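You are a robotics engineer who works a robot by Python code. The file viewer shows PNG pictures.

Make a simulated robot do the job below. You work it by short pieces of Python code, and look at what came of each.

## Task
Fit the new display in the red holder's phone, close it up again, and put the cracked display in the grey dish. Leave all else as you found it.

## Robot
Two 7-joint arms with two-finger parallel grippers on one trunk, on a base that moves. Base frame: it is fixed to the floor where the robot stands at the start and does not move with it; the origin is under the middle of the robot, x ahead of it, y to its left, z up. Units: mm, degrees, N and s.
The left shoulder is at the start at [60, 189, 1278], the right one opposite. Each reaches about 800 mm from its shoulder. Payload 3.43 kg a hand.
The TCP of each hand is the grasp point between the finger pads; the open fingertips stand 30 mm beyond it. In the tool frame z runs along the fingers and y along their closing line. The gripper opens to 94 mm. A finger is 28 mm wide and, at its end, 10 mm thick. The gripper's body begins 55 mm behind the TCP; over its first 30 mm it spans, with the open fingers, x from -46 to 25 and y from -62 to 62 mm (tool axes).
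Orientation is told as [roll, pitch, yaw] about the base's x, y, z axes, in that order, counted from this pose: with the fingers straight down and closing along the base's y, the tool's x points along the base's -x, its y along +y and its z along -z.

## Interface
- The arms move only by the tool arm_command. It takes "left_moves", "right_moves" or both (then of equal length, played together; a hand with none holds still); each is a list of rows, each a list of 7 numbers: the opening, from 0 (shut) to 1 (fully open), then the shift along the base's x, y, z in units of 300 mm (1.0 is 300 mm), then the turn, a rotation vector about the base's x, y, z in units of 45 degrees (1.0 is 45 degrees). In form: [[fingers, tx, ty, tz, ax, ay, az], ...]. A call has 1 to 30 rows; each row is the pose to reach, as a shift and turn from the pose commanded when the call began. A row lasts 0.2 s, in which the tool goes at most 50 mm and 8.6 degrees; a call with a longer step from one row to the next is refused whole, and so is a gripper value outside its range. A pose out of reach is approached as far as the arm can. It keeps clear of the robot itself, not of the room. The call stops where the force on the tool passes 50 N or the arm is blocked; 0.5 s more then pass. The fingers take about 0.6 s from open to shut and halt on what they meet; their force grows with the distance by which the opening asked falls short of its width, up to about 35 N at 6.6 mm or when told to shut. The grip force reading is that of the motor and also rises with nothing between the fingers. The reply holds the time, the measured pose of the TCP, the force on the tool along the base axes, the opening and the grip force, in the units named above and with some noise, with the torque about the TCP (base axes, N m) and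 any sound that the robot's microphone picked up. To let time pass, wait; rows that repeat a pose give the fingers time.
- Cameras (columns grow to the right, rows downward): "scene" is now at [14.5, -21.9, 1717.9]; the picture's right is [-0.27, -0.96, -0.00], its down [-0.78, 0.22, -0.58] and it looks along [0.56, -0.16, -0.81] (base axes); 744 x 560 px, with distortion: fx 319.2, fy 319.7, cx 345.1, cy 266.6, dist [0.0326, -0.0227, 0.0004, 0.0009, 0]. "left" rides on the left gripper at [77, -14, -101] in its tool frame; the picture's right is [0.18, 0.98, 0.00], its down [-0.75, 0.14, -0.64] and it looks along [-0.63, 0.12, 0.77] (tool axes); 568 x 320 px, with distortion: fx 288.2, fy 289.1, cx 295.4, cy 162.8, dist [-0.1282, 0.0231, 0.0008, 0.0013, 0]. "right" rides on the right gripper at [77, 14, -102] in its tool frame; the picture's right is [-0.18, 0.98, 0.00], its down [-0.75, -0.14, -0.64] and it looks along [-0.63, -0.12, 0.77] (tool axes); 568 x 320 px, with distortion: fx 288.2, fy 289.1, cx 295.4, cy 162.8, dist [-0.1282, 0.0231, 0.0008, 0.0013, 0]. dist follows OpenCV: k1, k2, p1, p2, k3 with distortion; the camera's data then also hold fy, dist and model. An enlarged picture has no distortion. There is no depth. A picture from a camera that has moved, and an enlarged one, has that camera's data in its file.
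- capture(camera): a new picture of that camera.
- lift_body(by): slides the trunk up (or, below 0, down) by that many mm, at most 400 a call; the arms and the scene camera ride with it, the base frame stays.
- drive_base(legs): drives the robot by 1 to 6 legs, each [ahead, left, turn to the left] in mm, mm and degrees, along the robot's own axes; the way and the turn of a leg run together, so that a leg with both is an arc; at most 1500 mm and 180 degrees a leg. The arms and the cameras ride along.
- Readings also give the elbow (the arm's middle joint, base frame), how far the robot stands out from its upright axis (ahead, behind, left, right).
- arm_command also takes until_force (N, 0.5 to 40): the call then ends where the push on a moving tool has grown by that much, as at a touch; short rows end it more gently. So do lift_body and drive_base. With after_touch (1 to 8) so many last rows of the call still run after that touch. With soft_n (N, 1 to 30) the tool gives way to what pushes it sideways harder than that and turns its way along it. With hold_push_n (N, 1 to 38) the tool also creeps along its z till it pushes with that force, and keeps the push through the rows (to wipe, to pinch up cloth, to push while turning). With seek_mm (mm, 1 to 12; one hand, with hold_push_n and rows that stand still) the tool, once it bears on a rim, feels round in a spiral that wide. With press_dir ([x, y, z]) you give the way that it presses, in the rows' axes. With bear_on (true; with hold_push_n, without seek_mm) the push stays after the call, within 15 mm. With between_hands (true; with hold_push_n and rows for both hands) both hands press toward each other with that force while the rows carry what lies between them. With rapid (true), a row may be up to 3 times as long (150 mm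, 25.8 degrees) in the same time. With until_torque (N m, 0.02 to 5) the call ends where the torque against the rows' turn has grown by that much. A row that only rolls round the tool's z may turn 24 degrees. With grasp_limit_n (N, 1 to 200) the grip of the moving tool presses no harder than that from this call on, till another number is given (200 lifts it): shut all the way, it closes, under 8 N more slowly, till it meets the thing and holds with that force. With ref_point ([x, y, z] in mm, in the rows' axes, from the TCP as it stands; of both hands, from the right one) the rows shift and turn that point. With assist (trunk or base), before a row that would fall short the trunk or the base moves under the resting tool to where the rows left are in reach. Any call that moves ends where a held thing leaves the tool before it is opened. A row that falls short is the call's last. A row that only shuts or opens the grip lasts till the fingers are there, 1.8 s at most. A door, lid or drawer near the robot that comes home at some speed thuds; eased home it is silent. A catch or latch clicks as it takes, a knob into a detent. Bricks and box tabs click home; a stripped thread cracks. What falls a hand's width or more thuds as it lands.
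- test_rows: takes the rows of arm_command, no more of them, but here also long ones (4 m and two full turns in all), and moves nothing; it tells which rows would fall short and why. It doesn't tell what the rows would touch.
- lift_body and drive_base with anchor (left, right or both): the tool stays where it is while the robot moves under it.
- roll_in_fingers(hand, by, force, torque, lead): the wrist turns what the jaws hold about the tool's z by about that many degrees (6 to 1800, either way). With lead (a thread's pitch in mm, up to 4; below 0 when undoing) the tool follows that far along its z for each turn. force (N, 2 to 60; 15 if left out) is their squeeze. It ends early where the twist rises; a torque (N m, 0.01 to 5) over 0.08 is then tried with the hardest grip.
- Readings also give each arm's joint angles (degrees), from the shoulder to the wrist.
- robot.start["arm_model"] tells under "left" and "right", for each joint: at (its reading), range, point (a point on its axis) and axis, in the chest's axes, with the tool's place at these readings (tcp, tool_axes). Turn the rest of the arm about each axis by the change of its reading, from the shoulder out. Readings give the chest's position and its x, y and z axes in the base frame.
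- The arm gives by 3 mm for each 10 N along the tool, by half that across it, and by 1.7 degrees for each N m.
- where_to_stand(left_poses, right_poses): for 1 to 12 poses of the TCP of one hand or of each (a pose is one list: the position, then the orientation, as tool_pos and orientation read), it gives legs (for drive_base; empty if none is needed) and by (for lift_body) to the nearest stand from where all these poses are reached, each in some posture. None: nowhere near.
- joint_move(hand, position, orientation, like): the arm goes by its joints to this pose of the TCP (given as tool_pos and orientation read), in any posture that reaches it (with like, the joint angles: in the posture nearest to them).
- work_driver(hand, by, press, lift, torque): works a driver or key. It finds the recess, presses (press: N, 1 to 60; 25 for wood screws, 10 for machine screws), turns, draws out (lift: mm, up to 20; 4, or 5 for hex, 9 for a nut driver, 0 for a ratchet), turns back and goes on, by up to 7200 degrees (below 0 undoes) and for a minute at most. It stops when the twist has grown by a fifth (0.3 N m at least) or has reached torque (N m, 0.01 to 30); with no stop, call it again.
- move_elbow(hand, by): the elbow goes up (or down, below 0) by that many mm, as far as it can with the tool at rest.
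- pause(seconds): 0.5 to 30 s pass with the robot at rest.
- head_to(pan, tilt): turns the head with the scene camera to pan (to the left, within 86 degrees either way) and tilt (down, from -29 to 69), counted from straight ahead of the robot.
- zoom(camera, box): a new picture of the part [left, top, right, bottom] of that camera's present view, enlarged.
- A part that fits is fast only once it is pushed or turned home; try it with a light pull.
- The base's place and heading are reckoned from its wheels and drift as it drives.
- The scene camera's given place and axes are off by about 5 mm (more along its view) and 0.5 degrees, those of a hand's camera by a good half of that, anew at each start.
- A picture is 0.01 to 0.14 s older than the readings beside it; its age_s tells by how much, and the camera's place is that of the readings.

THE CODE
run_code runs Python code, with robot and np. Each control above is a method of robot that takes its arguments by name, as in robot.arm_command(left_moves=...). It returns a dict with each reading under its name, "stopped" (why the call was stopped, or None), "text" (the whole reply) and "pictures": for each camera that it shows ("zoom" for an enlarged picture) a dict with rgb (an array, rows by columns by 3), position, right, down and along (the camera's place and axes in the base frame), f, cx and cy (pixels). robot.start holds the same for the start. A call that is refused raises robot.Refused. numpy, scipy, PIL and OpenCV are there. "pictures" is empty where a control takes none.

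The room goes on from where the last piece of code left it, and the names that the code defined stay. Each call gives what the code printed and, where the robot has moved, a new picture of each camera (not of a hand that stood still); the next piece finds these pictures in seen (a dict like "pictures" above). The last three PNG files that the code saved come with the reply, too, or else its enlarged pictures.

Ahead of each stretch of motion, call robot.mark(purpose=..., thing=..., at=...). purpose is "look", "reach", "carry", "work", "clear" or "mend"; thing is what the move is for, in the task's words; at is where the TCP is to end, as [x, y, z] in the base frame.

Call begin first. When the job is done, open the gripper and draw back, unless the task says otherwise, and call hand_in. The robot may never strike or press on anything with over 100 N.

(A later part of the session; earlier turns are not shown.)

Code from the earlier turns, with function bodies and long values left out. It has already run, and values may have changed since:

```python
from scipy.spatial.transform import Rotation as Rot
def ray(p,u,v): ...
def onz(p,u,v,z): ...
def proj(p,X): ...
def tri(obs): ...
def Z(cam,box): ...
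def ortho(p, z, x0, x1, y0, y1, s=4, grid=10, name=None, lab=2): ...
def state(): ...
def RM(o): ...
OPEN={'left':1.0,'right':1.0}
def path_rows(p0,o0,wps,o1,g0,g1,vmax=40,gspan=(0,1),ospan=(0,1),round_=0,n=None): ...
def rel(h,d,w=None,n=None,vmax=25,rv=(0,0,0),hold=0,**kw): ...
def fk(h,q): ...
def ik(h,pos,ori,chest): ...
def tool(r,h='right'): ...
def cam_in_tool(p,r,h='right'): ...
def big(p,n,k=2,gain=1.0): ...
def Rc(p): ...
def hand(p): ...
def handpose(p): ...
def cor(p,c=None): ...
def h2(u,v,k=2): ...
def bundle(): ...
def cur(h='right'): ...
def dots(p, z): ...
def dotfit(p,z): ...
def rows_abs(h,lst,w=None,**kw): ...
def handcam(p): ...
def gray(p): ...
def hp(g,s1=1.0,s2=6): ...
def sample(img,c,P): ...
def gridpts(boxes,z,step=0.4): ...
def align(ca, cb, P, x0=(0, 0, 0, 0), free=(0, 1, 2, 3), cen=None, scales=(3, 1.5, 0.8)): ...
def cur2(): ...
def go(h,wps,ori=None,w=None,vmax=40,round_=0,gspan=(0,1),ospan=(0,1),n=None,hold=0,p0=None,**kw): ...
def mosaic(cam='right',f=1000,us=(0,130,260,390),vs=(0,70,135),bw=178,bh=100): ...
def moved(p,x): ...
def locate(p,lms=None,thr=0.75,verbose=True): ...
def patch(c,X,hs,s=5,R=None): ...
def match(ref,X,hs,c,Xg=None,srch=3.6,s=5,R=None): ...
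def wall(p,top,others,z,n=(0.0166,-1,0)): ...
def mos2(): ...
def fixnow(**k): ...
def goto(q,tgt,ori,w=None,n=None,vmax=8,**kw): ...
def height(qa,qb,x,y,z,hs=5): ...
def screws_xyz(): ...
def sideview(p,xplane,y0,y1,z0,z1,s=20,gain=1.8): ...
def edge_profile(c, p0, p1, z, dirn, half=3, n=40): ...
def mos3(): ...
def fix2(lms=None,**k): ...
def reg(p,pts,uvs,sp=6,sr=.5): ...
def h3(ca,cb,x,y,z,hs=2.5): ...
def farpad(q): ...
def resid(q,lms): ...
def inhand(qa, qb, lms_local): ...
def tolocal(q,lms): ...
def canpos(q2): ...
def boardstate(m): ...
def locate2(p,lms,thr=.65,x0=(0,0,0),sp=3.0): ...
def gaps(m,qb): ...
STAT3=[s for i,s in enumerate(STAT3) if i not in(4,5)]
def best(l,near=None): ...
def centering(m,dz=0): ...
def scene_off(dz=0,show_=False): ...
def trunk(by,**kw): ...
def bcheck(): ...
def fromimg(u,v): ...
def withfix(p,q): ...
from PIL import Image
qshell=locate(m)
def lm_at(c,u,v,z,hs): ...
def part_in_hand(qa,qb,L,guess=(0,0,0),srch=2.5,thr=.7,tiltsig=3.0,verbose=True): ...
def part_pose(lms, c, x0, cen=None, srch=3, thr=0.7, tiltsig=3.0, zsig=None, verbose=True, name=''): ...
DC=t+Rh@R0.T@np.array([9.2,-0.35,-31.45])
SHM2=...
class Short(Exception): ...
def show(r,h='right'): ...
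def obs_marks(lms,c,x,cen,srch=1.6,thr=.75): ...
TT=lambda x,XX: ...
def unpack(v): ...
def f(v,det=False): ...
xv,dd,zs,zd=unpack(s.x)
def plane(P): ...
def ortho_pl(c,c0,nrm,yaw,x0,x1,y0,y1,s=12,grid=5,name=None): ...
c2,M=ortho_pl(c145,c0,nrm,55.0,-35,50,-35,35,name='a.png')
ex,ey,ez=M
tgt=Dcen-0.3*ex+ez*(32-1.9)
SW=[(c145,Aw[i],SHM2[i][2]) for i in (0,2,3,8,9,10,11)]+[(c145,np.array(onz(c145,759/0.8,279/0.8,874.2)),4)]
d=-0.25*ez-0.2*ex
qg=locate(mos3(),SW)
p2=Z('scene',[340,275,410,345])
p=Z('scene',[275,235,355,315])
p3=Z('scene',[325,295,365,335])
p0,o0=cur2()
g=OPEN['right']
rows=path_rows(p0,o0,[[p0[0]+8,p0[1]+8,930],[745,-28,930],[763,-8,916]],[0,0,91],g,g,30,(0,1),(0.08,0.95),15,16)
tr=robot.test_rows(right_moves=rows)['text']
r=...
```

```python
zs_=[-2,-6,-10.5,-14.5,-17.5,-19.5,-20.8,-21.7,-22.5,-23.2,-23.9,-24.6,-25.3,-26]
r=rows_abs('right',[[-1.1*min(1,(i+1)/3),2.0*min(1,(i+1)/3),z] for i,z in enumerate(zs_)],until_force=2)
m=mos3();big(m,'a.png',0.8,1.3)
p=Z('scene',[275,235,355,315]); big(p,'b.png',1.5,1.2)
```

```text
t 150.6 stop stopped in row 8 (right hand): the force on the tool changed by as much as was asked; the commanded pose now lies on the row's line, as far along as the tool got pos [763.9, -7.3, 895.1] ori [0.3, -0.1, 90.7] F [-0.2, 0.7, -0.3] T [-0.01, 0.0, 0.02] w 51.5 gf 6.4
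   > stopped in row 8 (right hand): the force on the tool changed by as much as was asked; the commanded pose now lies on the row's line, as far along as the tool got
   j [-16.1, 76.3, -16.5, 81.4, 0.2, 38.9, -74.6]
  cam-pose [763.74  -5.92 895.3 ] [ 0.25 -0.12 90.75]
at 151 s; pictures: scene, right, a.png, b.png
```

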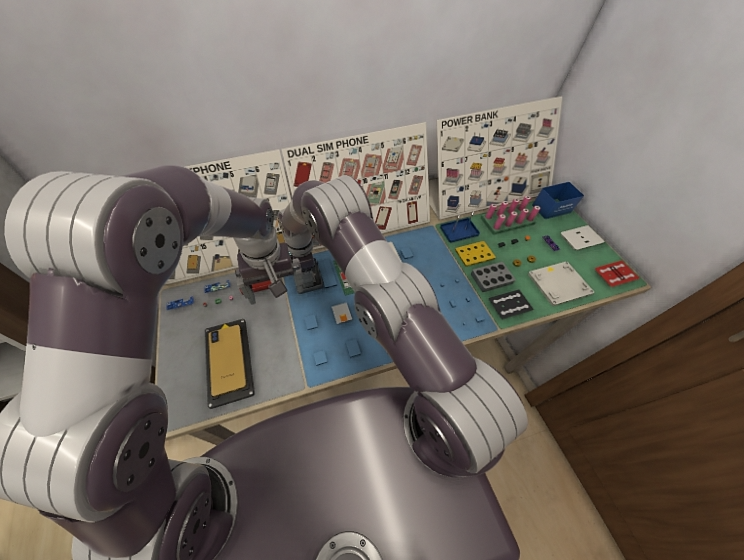

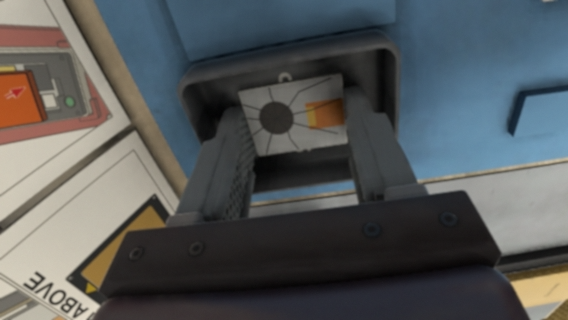

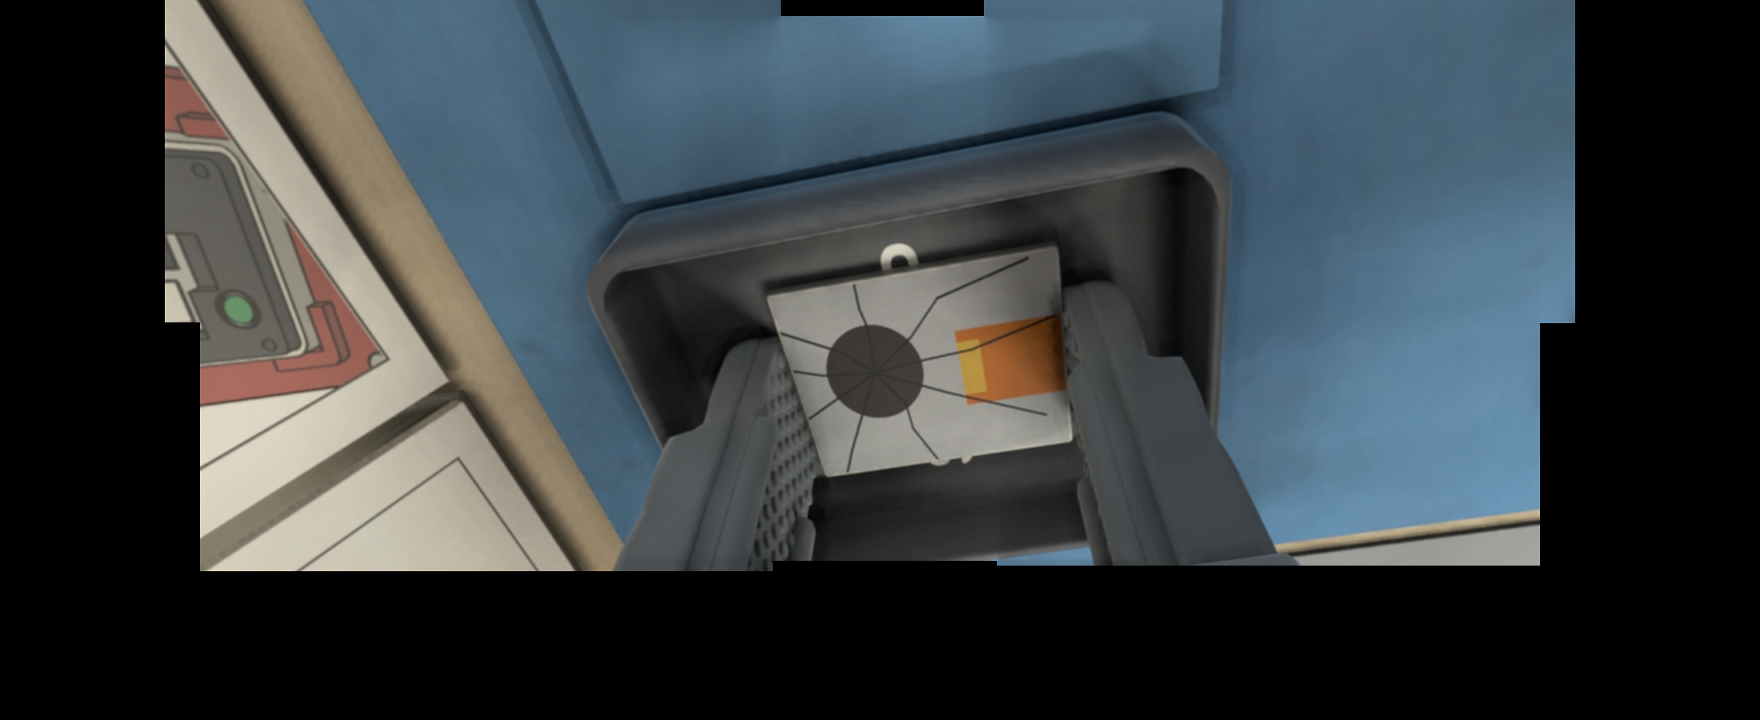

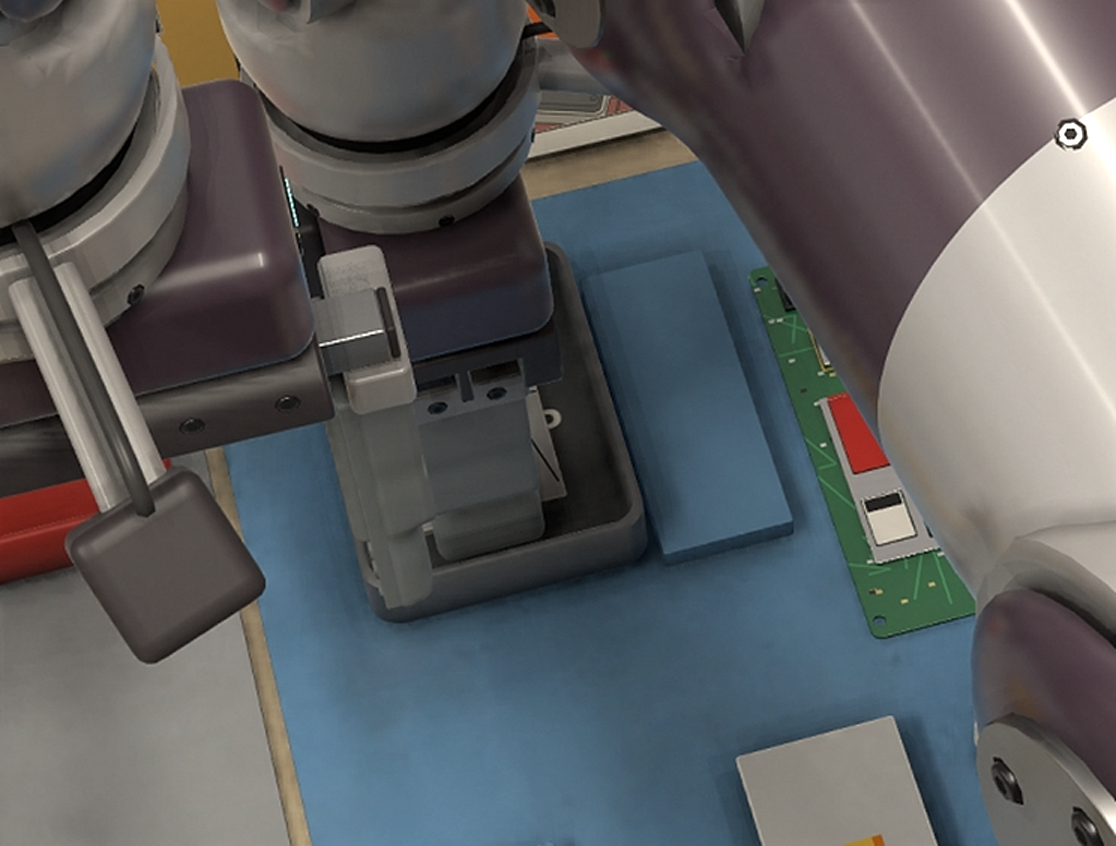

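```python
rows=[[w/94,0,0,z/300,0,0,0] for w,z in ((49.6,-0.8),(53,-1.0),(55,-1.0),(55,-1.0))]
r=robot.arm_command(right_moves=rows);OPEN['right']=55/94;show(r)
hs_t,hs_o=handpose(qshell)
tg=TT(xv[2],hs_t[None])[0];print(tg,hs_o)
robot.mark(purpose='reach',thing="phone's front shell",at=list(np.round(tg,1)))
p0,o0=cur2();g=OPEN['right']
rows=path_rows(p0,o0,[[p0[0],p0[1],926],[tg[0]+12,tg[1]+14,928],[tg[0],tg[1],917]],[0,0,53.4],g,65/94,30,(0.35,0.8),(0.3,0.95),12,18)
tr=robot.test_rows(right_moves=rows)['text'];print(tr)
print(np.round(np.array(rows)[:,1:4]*300+p0,0).tolist(),np.round(np.array(rows)[:,0]*94),np.round(np.array(rows)[:,6]*45))
if 'every row' in tr:
    r=robot.arm_command(right_moves=rows);OPEN['right']=65/94;show(r)
    m=mos2();qr0=m;c=cor(m);print(handpose(m));big(m,'a.png',0.8,1.2)
    x0=part_pose(SHM2,c,xv[2],cen=DC,name='shell')
    p=Z('scene',[275,235,355,315]); big(p,'b.png',1.5,1.2)
```

```text
t 151.4 stop None pos [763.7, -7.5, 894.8] ori [0.2, -0.1, 90.8] F [0.8, 1.1, 2.2] T [0.03, -0.1, 0.06] w 55.7 gf 0.3
   j [-16.0, 76.2, -16.5, 81.5, 0.2, 38.7, -74.7]
[ 624.14 -166.75  906.59] [-0.35 -0.25  0.71]
every row is in reach
[[764.0, -7.0, 897.0], [764.0, -7.0, 902.0], [764.0, -7.0, 911.0], [762.0, -9.0, 923.0], [753.0, -19.0, 926.0], [741.0, -32.0, 926.0], [729.0, -47.0, 927.0], [716.0, -62.0, 927.0], [702.0, -78.0, 927.0], [688.0, -93.0, 927.0], [675.0, -109.0, 927.0], [662.0, -123.0, 928.0], [651.0, -136.0, 928.0], [641.0, -147.0, 928.0], [633.0, -156.0, 925.0], [628.0, -162.0, 921.0], [625.0, -166.0, 918.0], [624.0, -167.0, 917.0]] [55. 55. 55. 55. 55. 55. 55. 56. 58. 60. 62. 64. 65. 65. 65. 65. 65. 65.] [ -0.  -0.  -0.  -0.  -0.  -0.  -2.  -7. -12. -17. -21. -26. -30. -34. -36. -37. -37. -37.]
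t 155.5 stop None pos [624.3, -167.3, 916.9] ori [-0.2, 0.0, 53.4] F [-0.1, -0.2, -0.3] T [-0.01, 0.03, 0.01] w 64.5 gf 0.0
   j [3.2, 51.8, -4.5, 122.9, -0.6, 9.6, -55.9]
(array([ 623.55, -167.31,  917.19]), array([-0.13, -0.05, 53.48]))
shell centre [ 630.7  -159.18  874.23] rpy [-0.29  0.12 52.31] marks [0, 1, 2, 3, 4, 5, 6, 7, 8, 9, 10] rms 0.046
at 155 s; pictures: scene, right, a.png, b.png
```

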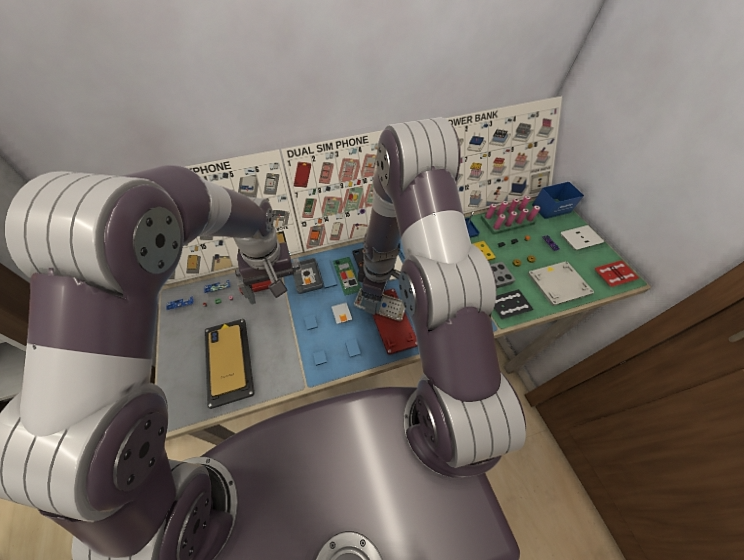

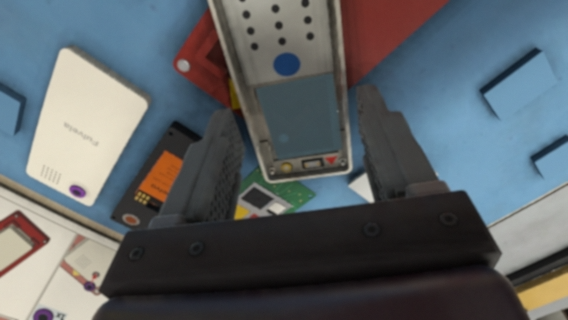

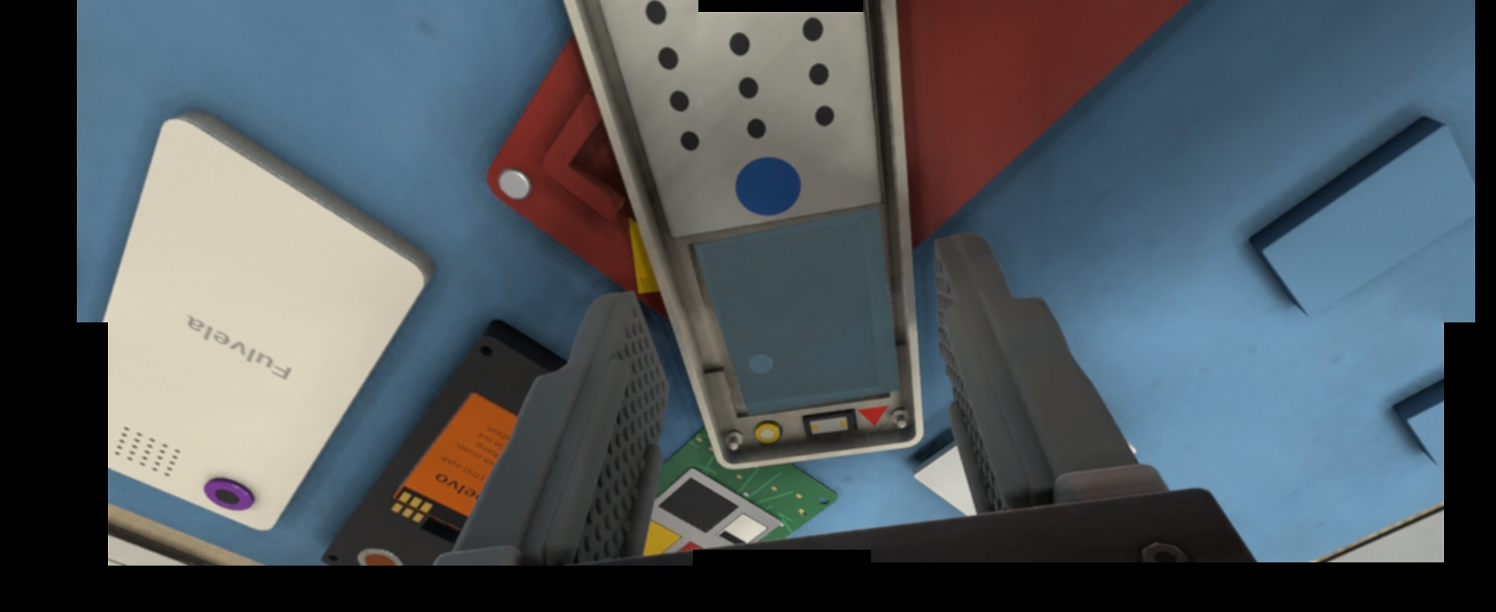

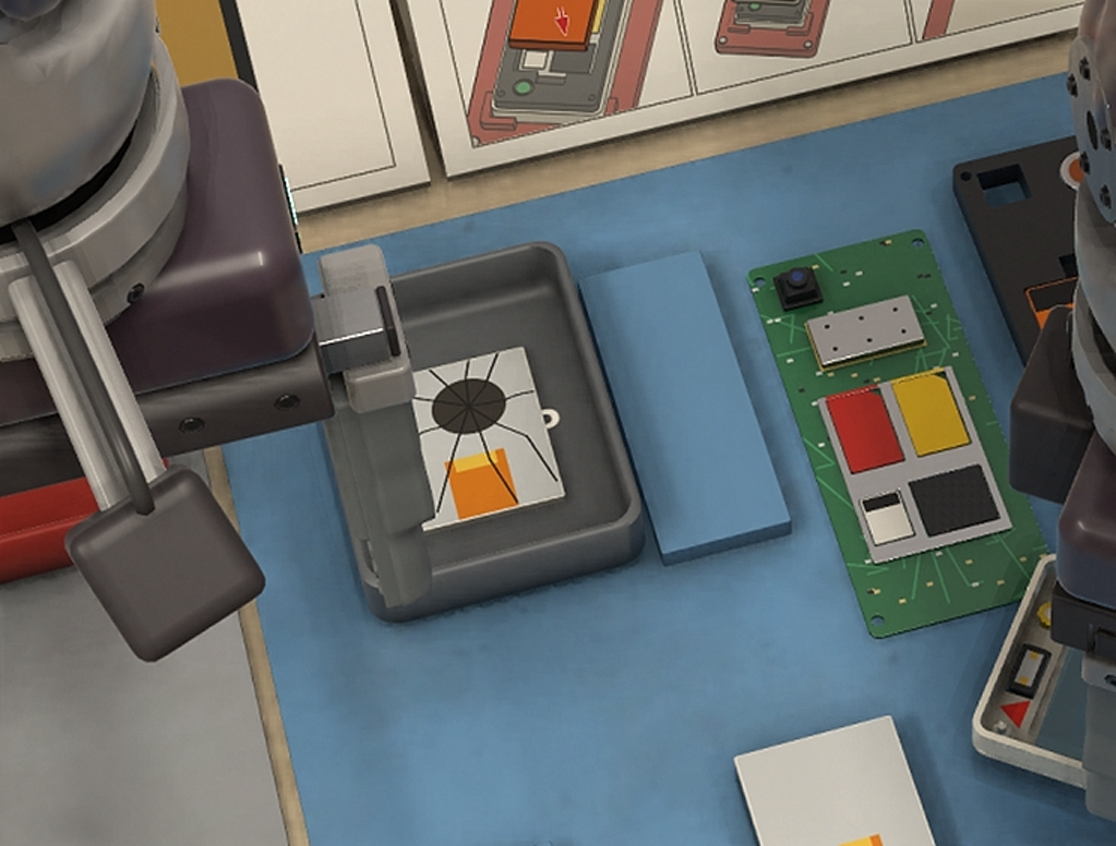

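```python
def shellcam(c,x):
    # camera expressed in the shell's seat frame, with the pocket centre at the origin and x along the shell
    Rr=Rot.from_euler('xyz',x[3:],degrees=True)*Rot.from_euler('z',SYAW,degrees=True);Mi=Rr.inv().as_matrix();c2=dict(c)
    c2['position']=Mi@(np.array(c['position'])-DC-x[:3])
    for k_ in('right','down','along'):c2[k_]=Mi@np.array(c[k_])
    return c2
SYAW=0.85
def zoomavg(box,n=4):
    ps=[Z('right',box) for _ in range(n)];p=dict(ps[0]);p['rgb']=np.mean([q['rgb'].astype(np.float32) for q in ps],0).astype(np.float32);return p
def enh(im,lo,hi): return np.clip((im.astype(float)-lo)/(hi-lo)*255,0,255).astype(np.uint8)
pz=zoomavg([225,62,375,182]);pz=withfix(pz,qr0)
c2=shellcam(cor(pz),x0)
im=ortho(c2,0.5,-35,45,-32,32,s=13,grid=0)
g_=im.astype(float);lo,hi=np.percentile(g_[330:850,170:650],[1,99]);print(lo,hi)
gg=g_.mean(2);lo,hi=np.percentile(gg[330:850,170:650],[0.5,99.5])
Image.fromarray(enh(gg,lo-3,hi+3)).save('a.png')
c3=dict(c2);c3['rgb']=np.clip(c2['rgb']*1.4,0,255).astype(np.uint8);ortho(c3,-1.2,-35,45,-32,32,s=13,grid=5,name='b.png');print(c2['position'])
```

```text
53.66999053955078 82.55629531860352
[-92.22  12.63 143.33]
at 155 s; pictures: a.png, b.png
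```

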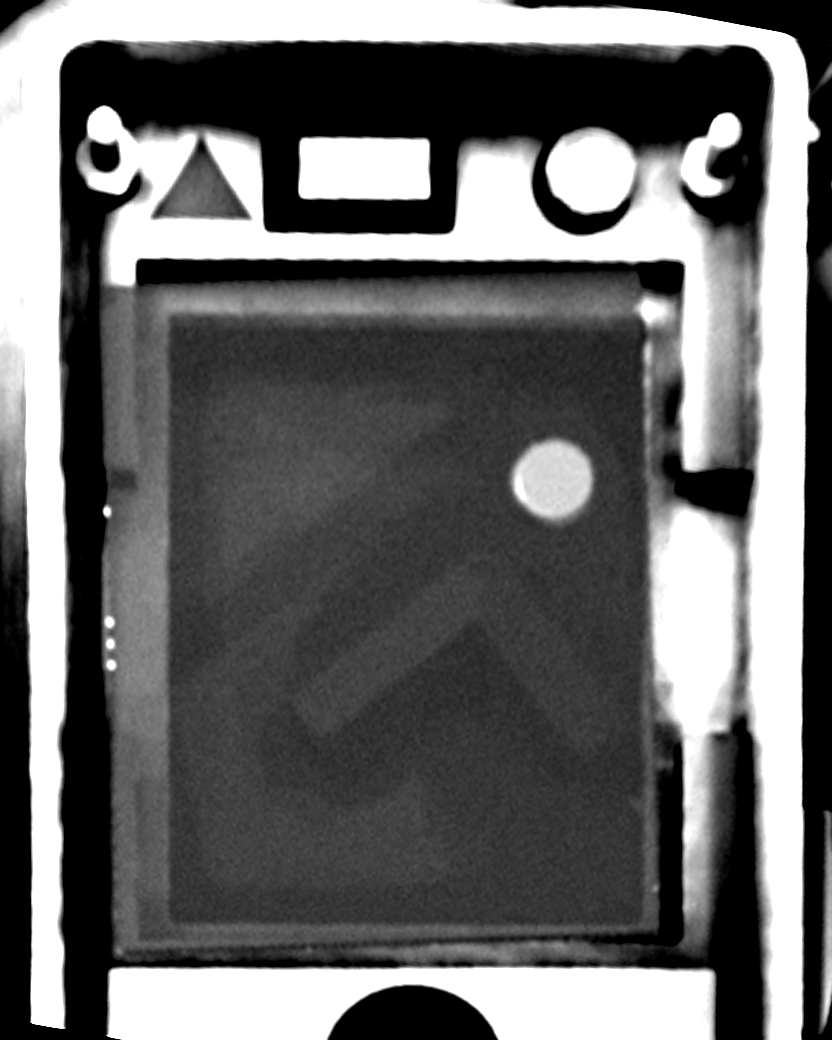

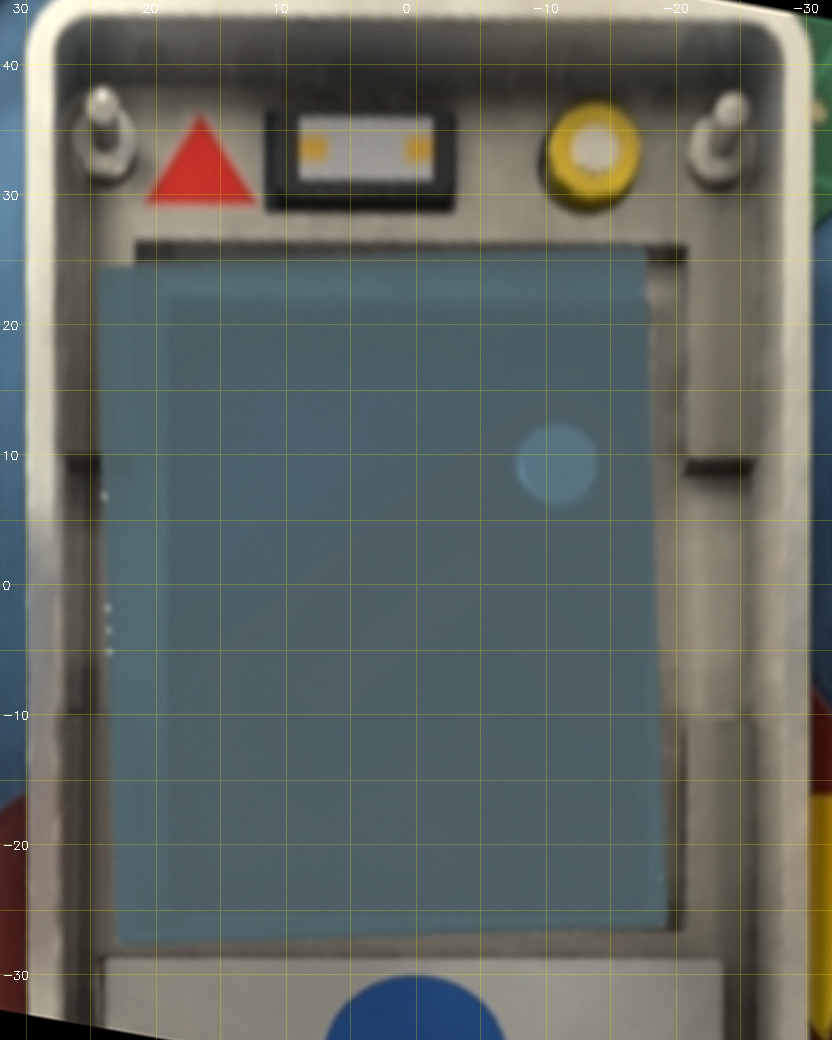

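```python
def target_for(x,tref,oref,cen=DC):
    Rr=Rot.from_euler('xyz',x[3:],degrees=True)
    return Rr.apply(np.array(tref)-cen)+cen+x[:3],(Rr*RM(oref)).as_euler('xyz',degrees=True)
tg,og=target_for(x0,hs_t,[-0.1,-0.1,0.85]);print(tg,og)
r=goto(qr0,tg,og,n=5)
m=mos2();qr1=m;x1=part_pose(SHM2,cor(m),x0,cen=DC,name='shell')
tg,og=target_for(x1,hs_t,[-0.1,-0.1,0.85]);t,o=handpose(m);e=RM(o).inv().apply(tg-t);print('to go (hand axes)',e,og-o)
```

```text
[ 624.56 -166.16  905.65] [-0.39  0.03 53.16]
t 156.7 stop None pos [625.0, -166.1, 906.2] ori [-0.3, 0.5, 53.0] F [-1.1, -0.6, 0.2] T [-0.01, 0.02, 0.0] w 64.5 gf 0.2
   j [2.8, 53.7, -4.0, 121.5, -3.8, 8.8, -51.8]
  cam-pose [ 625.2  -165.28  905.55] [-0.14  0.51 53.02]
shell centre [ 631.19 -158.25  874.09] rpy [-0.18  0.13 52.27] marks [0, 1, 2, 3, 4, 5, 6, 7, 8, 9, 10, 11] rms 0.049
to go (hand axes) [-0.05  0.09 -0.04] [-0.14 -0.48  0.11]
at 157 s; pictures: scene, right, 970_zoom.png, 971_zoom.png, 972_zoom.png
```

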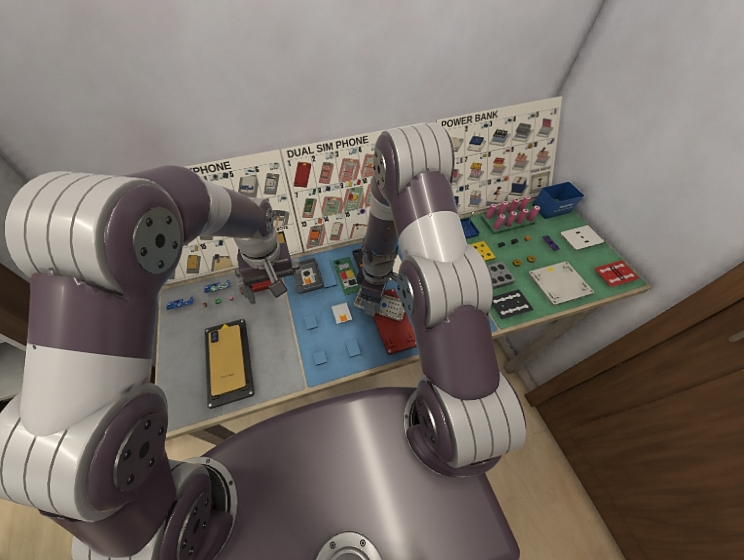

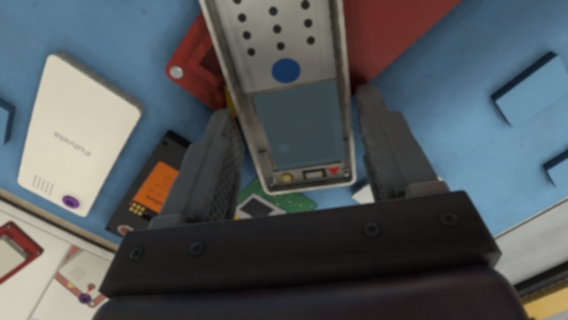

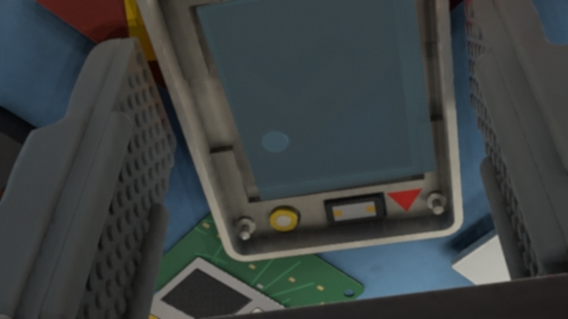

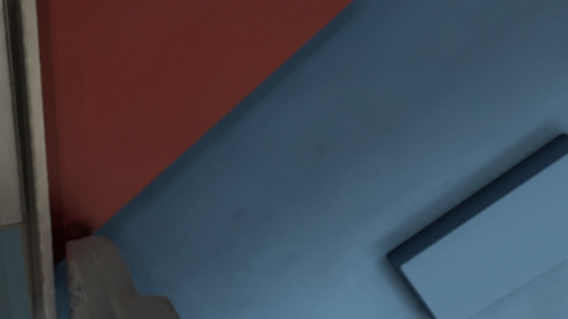

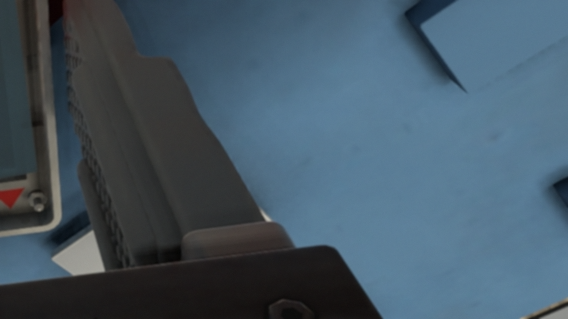

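```python
rows=[[w/94,0,0,0,0,0,0] for w in (60.5,57.5,54,54)]
r=robot.arm_command(right_moves=rows);OPEN['right']=54/94;show(r)
qr2=mos2();x2=part_pose(SHM2,cor(qr2),x1,cen=DC,name='shell')
robot.mark(purpose='mend',thing="phone's glass (back into its pocket)",at=[622,-166.5,906])
d=RM([0,0,53.15]).apply([-1.85,2.17,0.35])
r=rows_abs('right',[np.r_[d[:2]*u,d[2]*min(1,2.5*u),0,0,1.4*u] for u in (0.15,0.4,0.7,0.92,1)])
def glassview(xg,name='b.png',name2='a.png',z=-1.2):
    q=mos2();x=part_pose(SHM2,cor(q),xg,cen=DC,name='shell')
    pz=withfix(zoomavg([228,68,372,190]),q);c2=shellcam(cor(pz),x)
    gg=ortho(c2,z,-35,45,-32,32,s=13,grid=0).astype(float).mean(2);lo,hi=np.percentile(gg[330:850,170:650],[0.5,99.5])
    if name2: Image.fromarray(enh(gg,lo-10,hi+25)).save(name2)
    c3=dict(c2);c3['rgb']=np.clip(c2['rgb']*1.4,0,255).astype(np.uint8);ortho(c3,z,-35,45,-32,32,s=13,grid=5,name=name)
    return q,x,c2
xg=x2+np.r_[d,0,0,1.4]
qr3,x3,c2=glassview(xg)
```

```text
t 157.9 stop None pos [624.8, -166.8, 906.0] ori [-0.6, 0.4, 53.1] F [-0.2, 0.9, 0.3] T [-0.01, -0.04, 0.01] w 57.0 gf 18.0
   j [2.6, 53.5, -3.8, 121.7, -4.3, 8.3, -51.1]
shell centre [ 630.49 -159.61  873.56] rpy [ 0.16  0.17 52.59] marks [0, 1, 2, 3, 4, 5, 6, 7, 8, 9, 10] rms 0.028
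t 159.0 stop None pos [622.9, -165.6, 906.5] ori [-0.4, 0.3, 54.4] F [0.3, 0.4, 0.4] T [-0.01, 0.0, 0.02] w 57.0 gf 18.6
   j [2.7, 53.3, -3.7, 122.1, -3.8, 8.1, -53.1]
  cam-pose [ 622.46 -164.32  906.14] [-0.37  0.33 54.36]
shell centre [ 627.81 -157.68  874.48] rpy [ 0.35  0.11 53.9 ] marks [0, 1, 2, 3, 4, 5, 6, 7, 8, 9, 10] rms 0.028
at 159 s; pictures: scene, right, a.png, b.png
```

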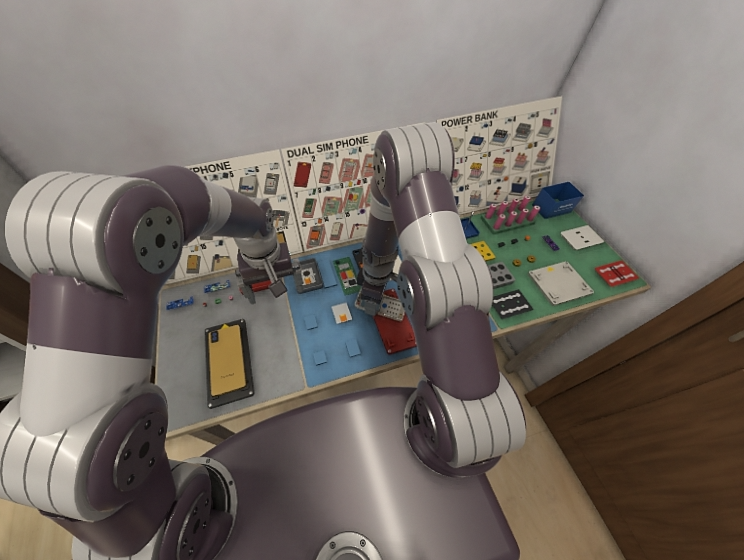

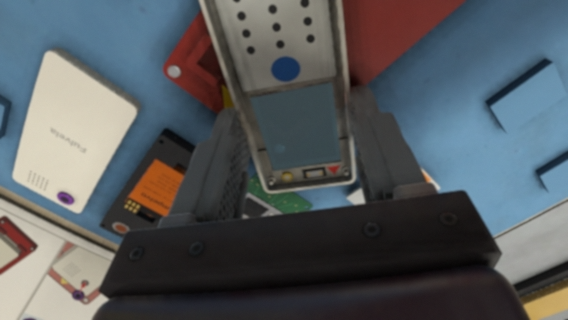

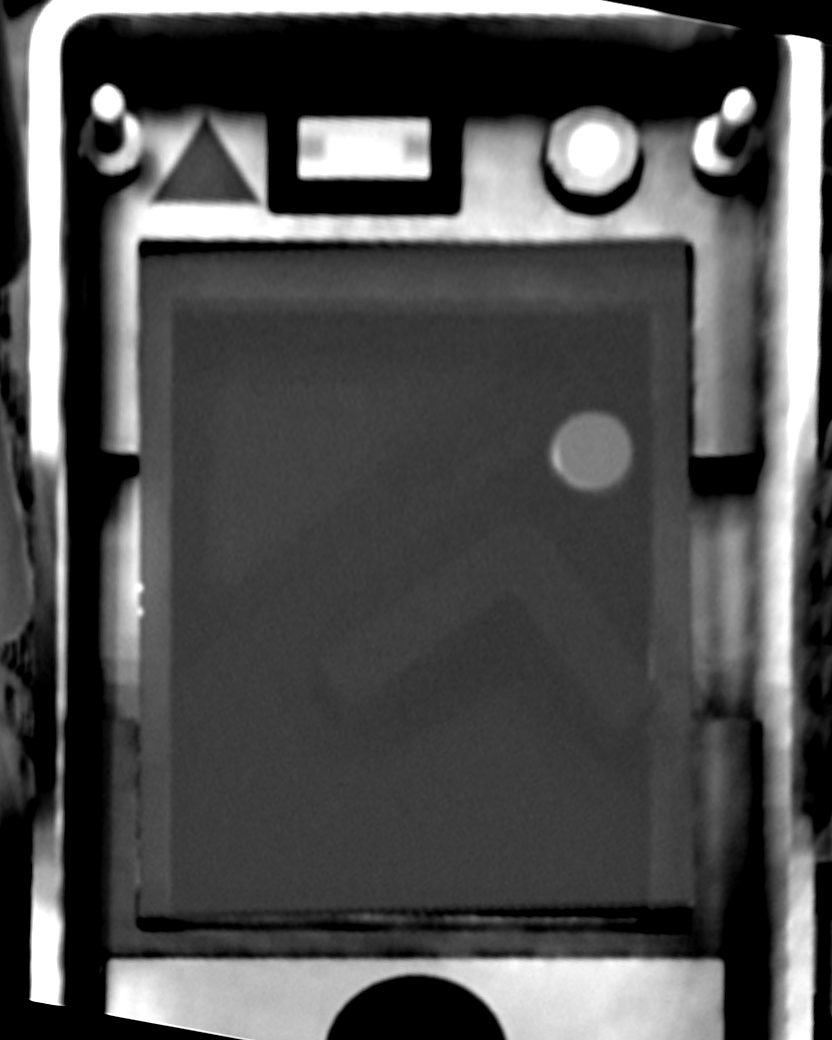

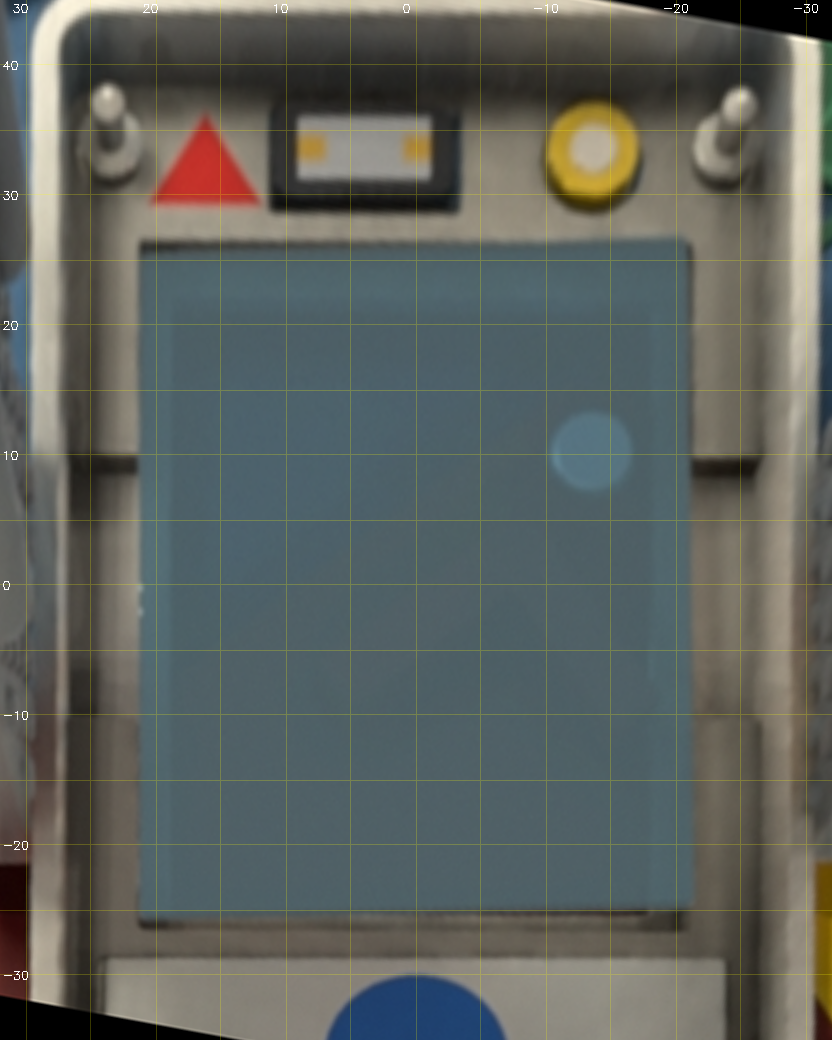

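```python
robot.mark(purpose='carry',thing="phone's front shell",at=[585.2,-194.1,905.7])
r=rows_abs('right',[[0,0,z] for z in (0.5,1.2,2.1,3.1,4.3,5.8,7.4,8.6,9)])
qr4,x4,c2=glassview(x3+np.r_[0,0,9,0,0,0])
```

```text
t 160.9 stop None pos [622.5, -167.2, 915.0] ori [-0.4, 0.3, 54.4] F [-0.4, 0.0, -0.5] T [0.01, 0.03, -0.02] w 57.0 gf 18.7
   j [2.8, 51.8, -3.9, 122.9, -3.3, 9.0, -53.7]
  cam-pose [ 622.1  -167.22  915.07] [-0.45  0.33 54.34]
shell centre [ 627.49 -160.61  883.41] rpy [ 0.28  0.11 53.88] marks [0, 1, 2, 3, 4, 5, 6, 7, 8, 9, 10] rms 0.028
at 161 s; pictures: scene, right, a.png, b.png
```

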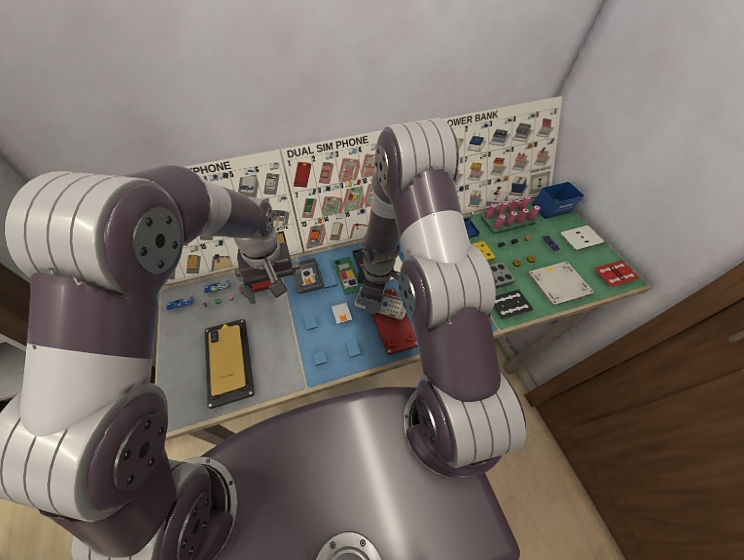

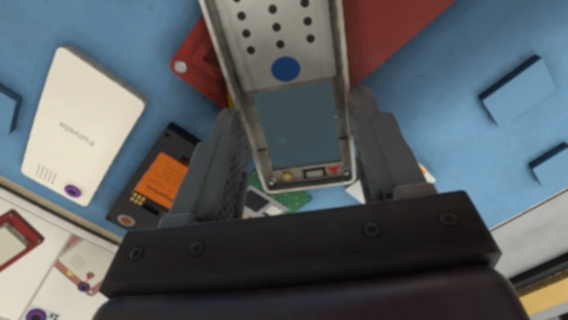

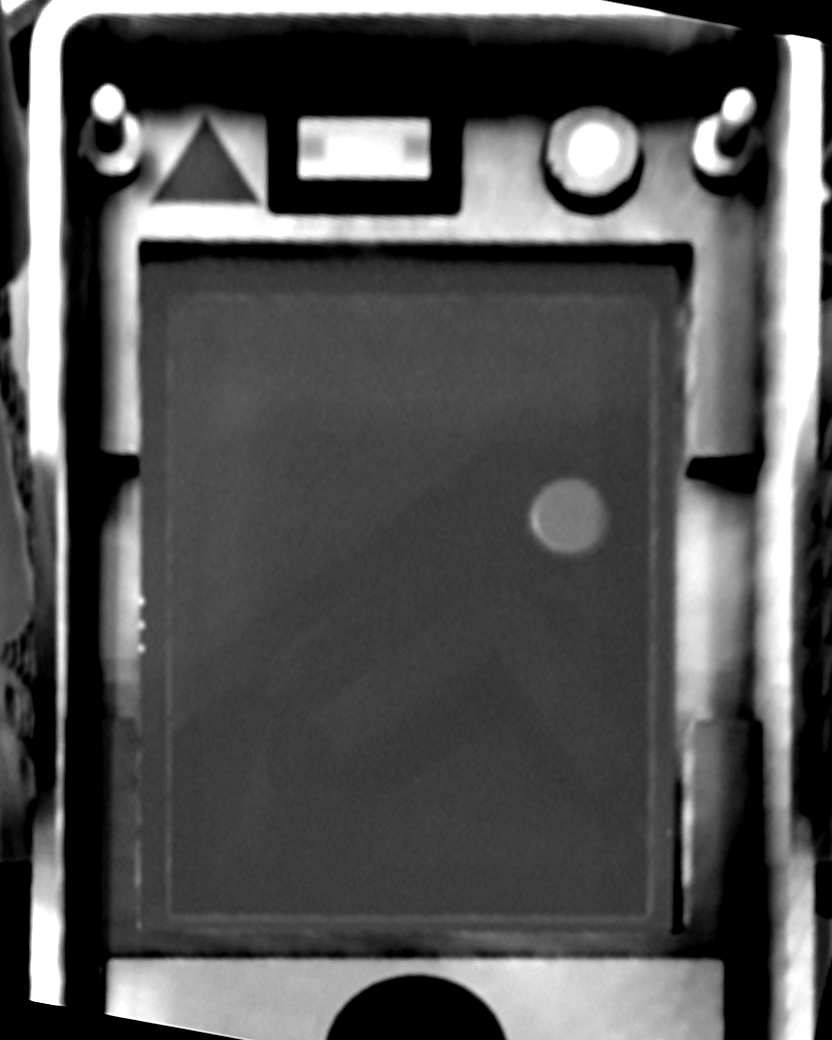

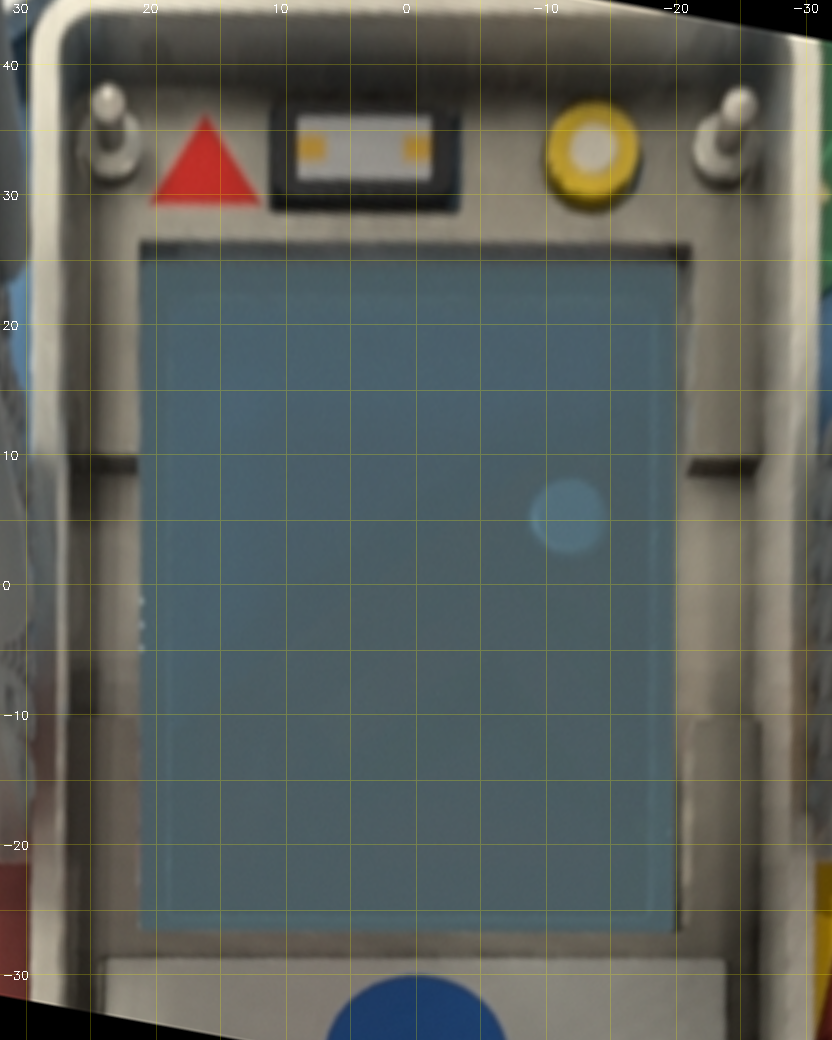

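```python
def hand_for_part(q,x,cen,xt=np.zeros(6)):
    # hand pose that would bring the held part (now at x in view q) to pose xt
    t,o=handpose(q);Ra=Rot.from_euler('xyz',x[3:],degrees=True);Rb=Rot.from_euler('xyz',xt[3:],degrees=True);Rr=Rb*Ra.inv()
    return Rr.apply(t-cen-x[:3])+cen+xt[:3],(Rr*RM(o)).as_euler('xyz',degrees=True)
tS,oS=hand_for_part(qr4,x4,DC);print(tS,oS)
p0,o0=cur2();g=OPEN['right']
rows=path_rows(p0,o0,[[tS[0]-0.7,tS[1],tS[2]+8]],oS,g,g,30,(0,1),(0,1),0,14)
tr=robot.test_rows(right_moves=rows)['text'];print(tr)
if 'every row' in tr:
    r=robot.arm_command(right_moves=rows);show(r)
    m=mos2();qr5=locate(m);_=locate(m,STAT3);x5=part_pose(SHM2,cor(qr5),[0,0,8,0,0,0],cen=DC,name='shell');print(x5)
    big(qr5,'a.png',0.8,1.2)
    p2=Z('scene',[355,290,435,370]); big(p2,'c.png',1.5,1.2)
```

```text
[ 585.94 -193.87  905.9 ] [-0.73  0.22  0.46]
every row is in reach
t 163.9 stop None pos [586.0, -193.8, 914.2] ori [-0.4, 0.3, 0.9] F [-0.3, 0.0, -0.6] T [0.01, -0.01, 0.01] w 57.0 gf 17.8
   j [8.0, 47.1, 2.4, 126.9, -7.8, 3.8, -0.9]
fix [ 586.03 -192.79  914.31] [-0.39  0.25  0.8 ] corr [ 0.97 -0.4   0.38  0.01 -0.02 -0.17] marks [2, 3, 6, 7, 10, 15, 16, 18, 19] rms mm 0.11
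fix [ 586.05 -192.77  914.31] [-0.39  0.25  0.81] corr [ 0.99 -0.37  0.37  0.01 -0.02 -0.17] marks [0, 1, 2, 3, 4, 5, 6, 7] rms mm 0.07
shell centre [ 594.56 -193.06  882.68] rpy [0.58 0.05 0.45] marks [0, 1, 2, 3, 4, 5, 6, 7, 8, 9, 10] rms 0.068
[0.05 1.43 8.42 0.58 0.05 0.45]
at 164 s; pictures: scene, right, a.png, c.png
```

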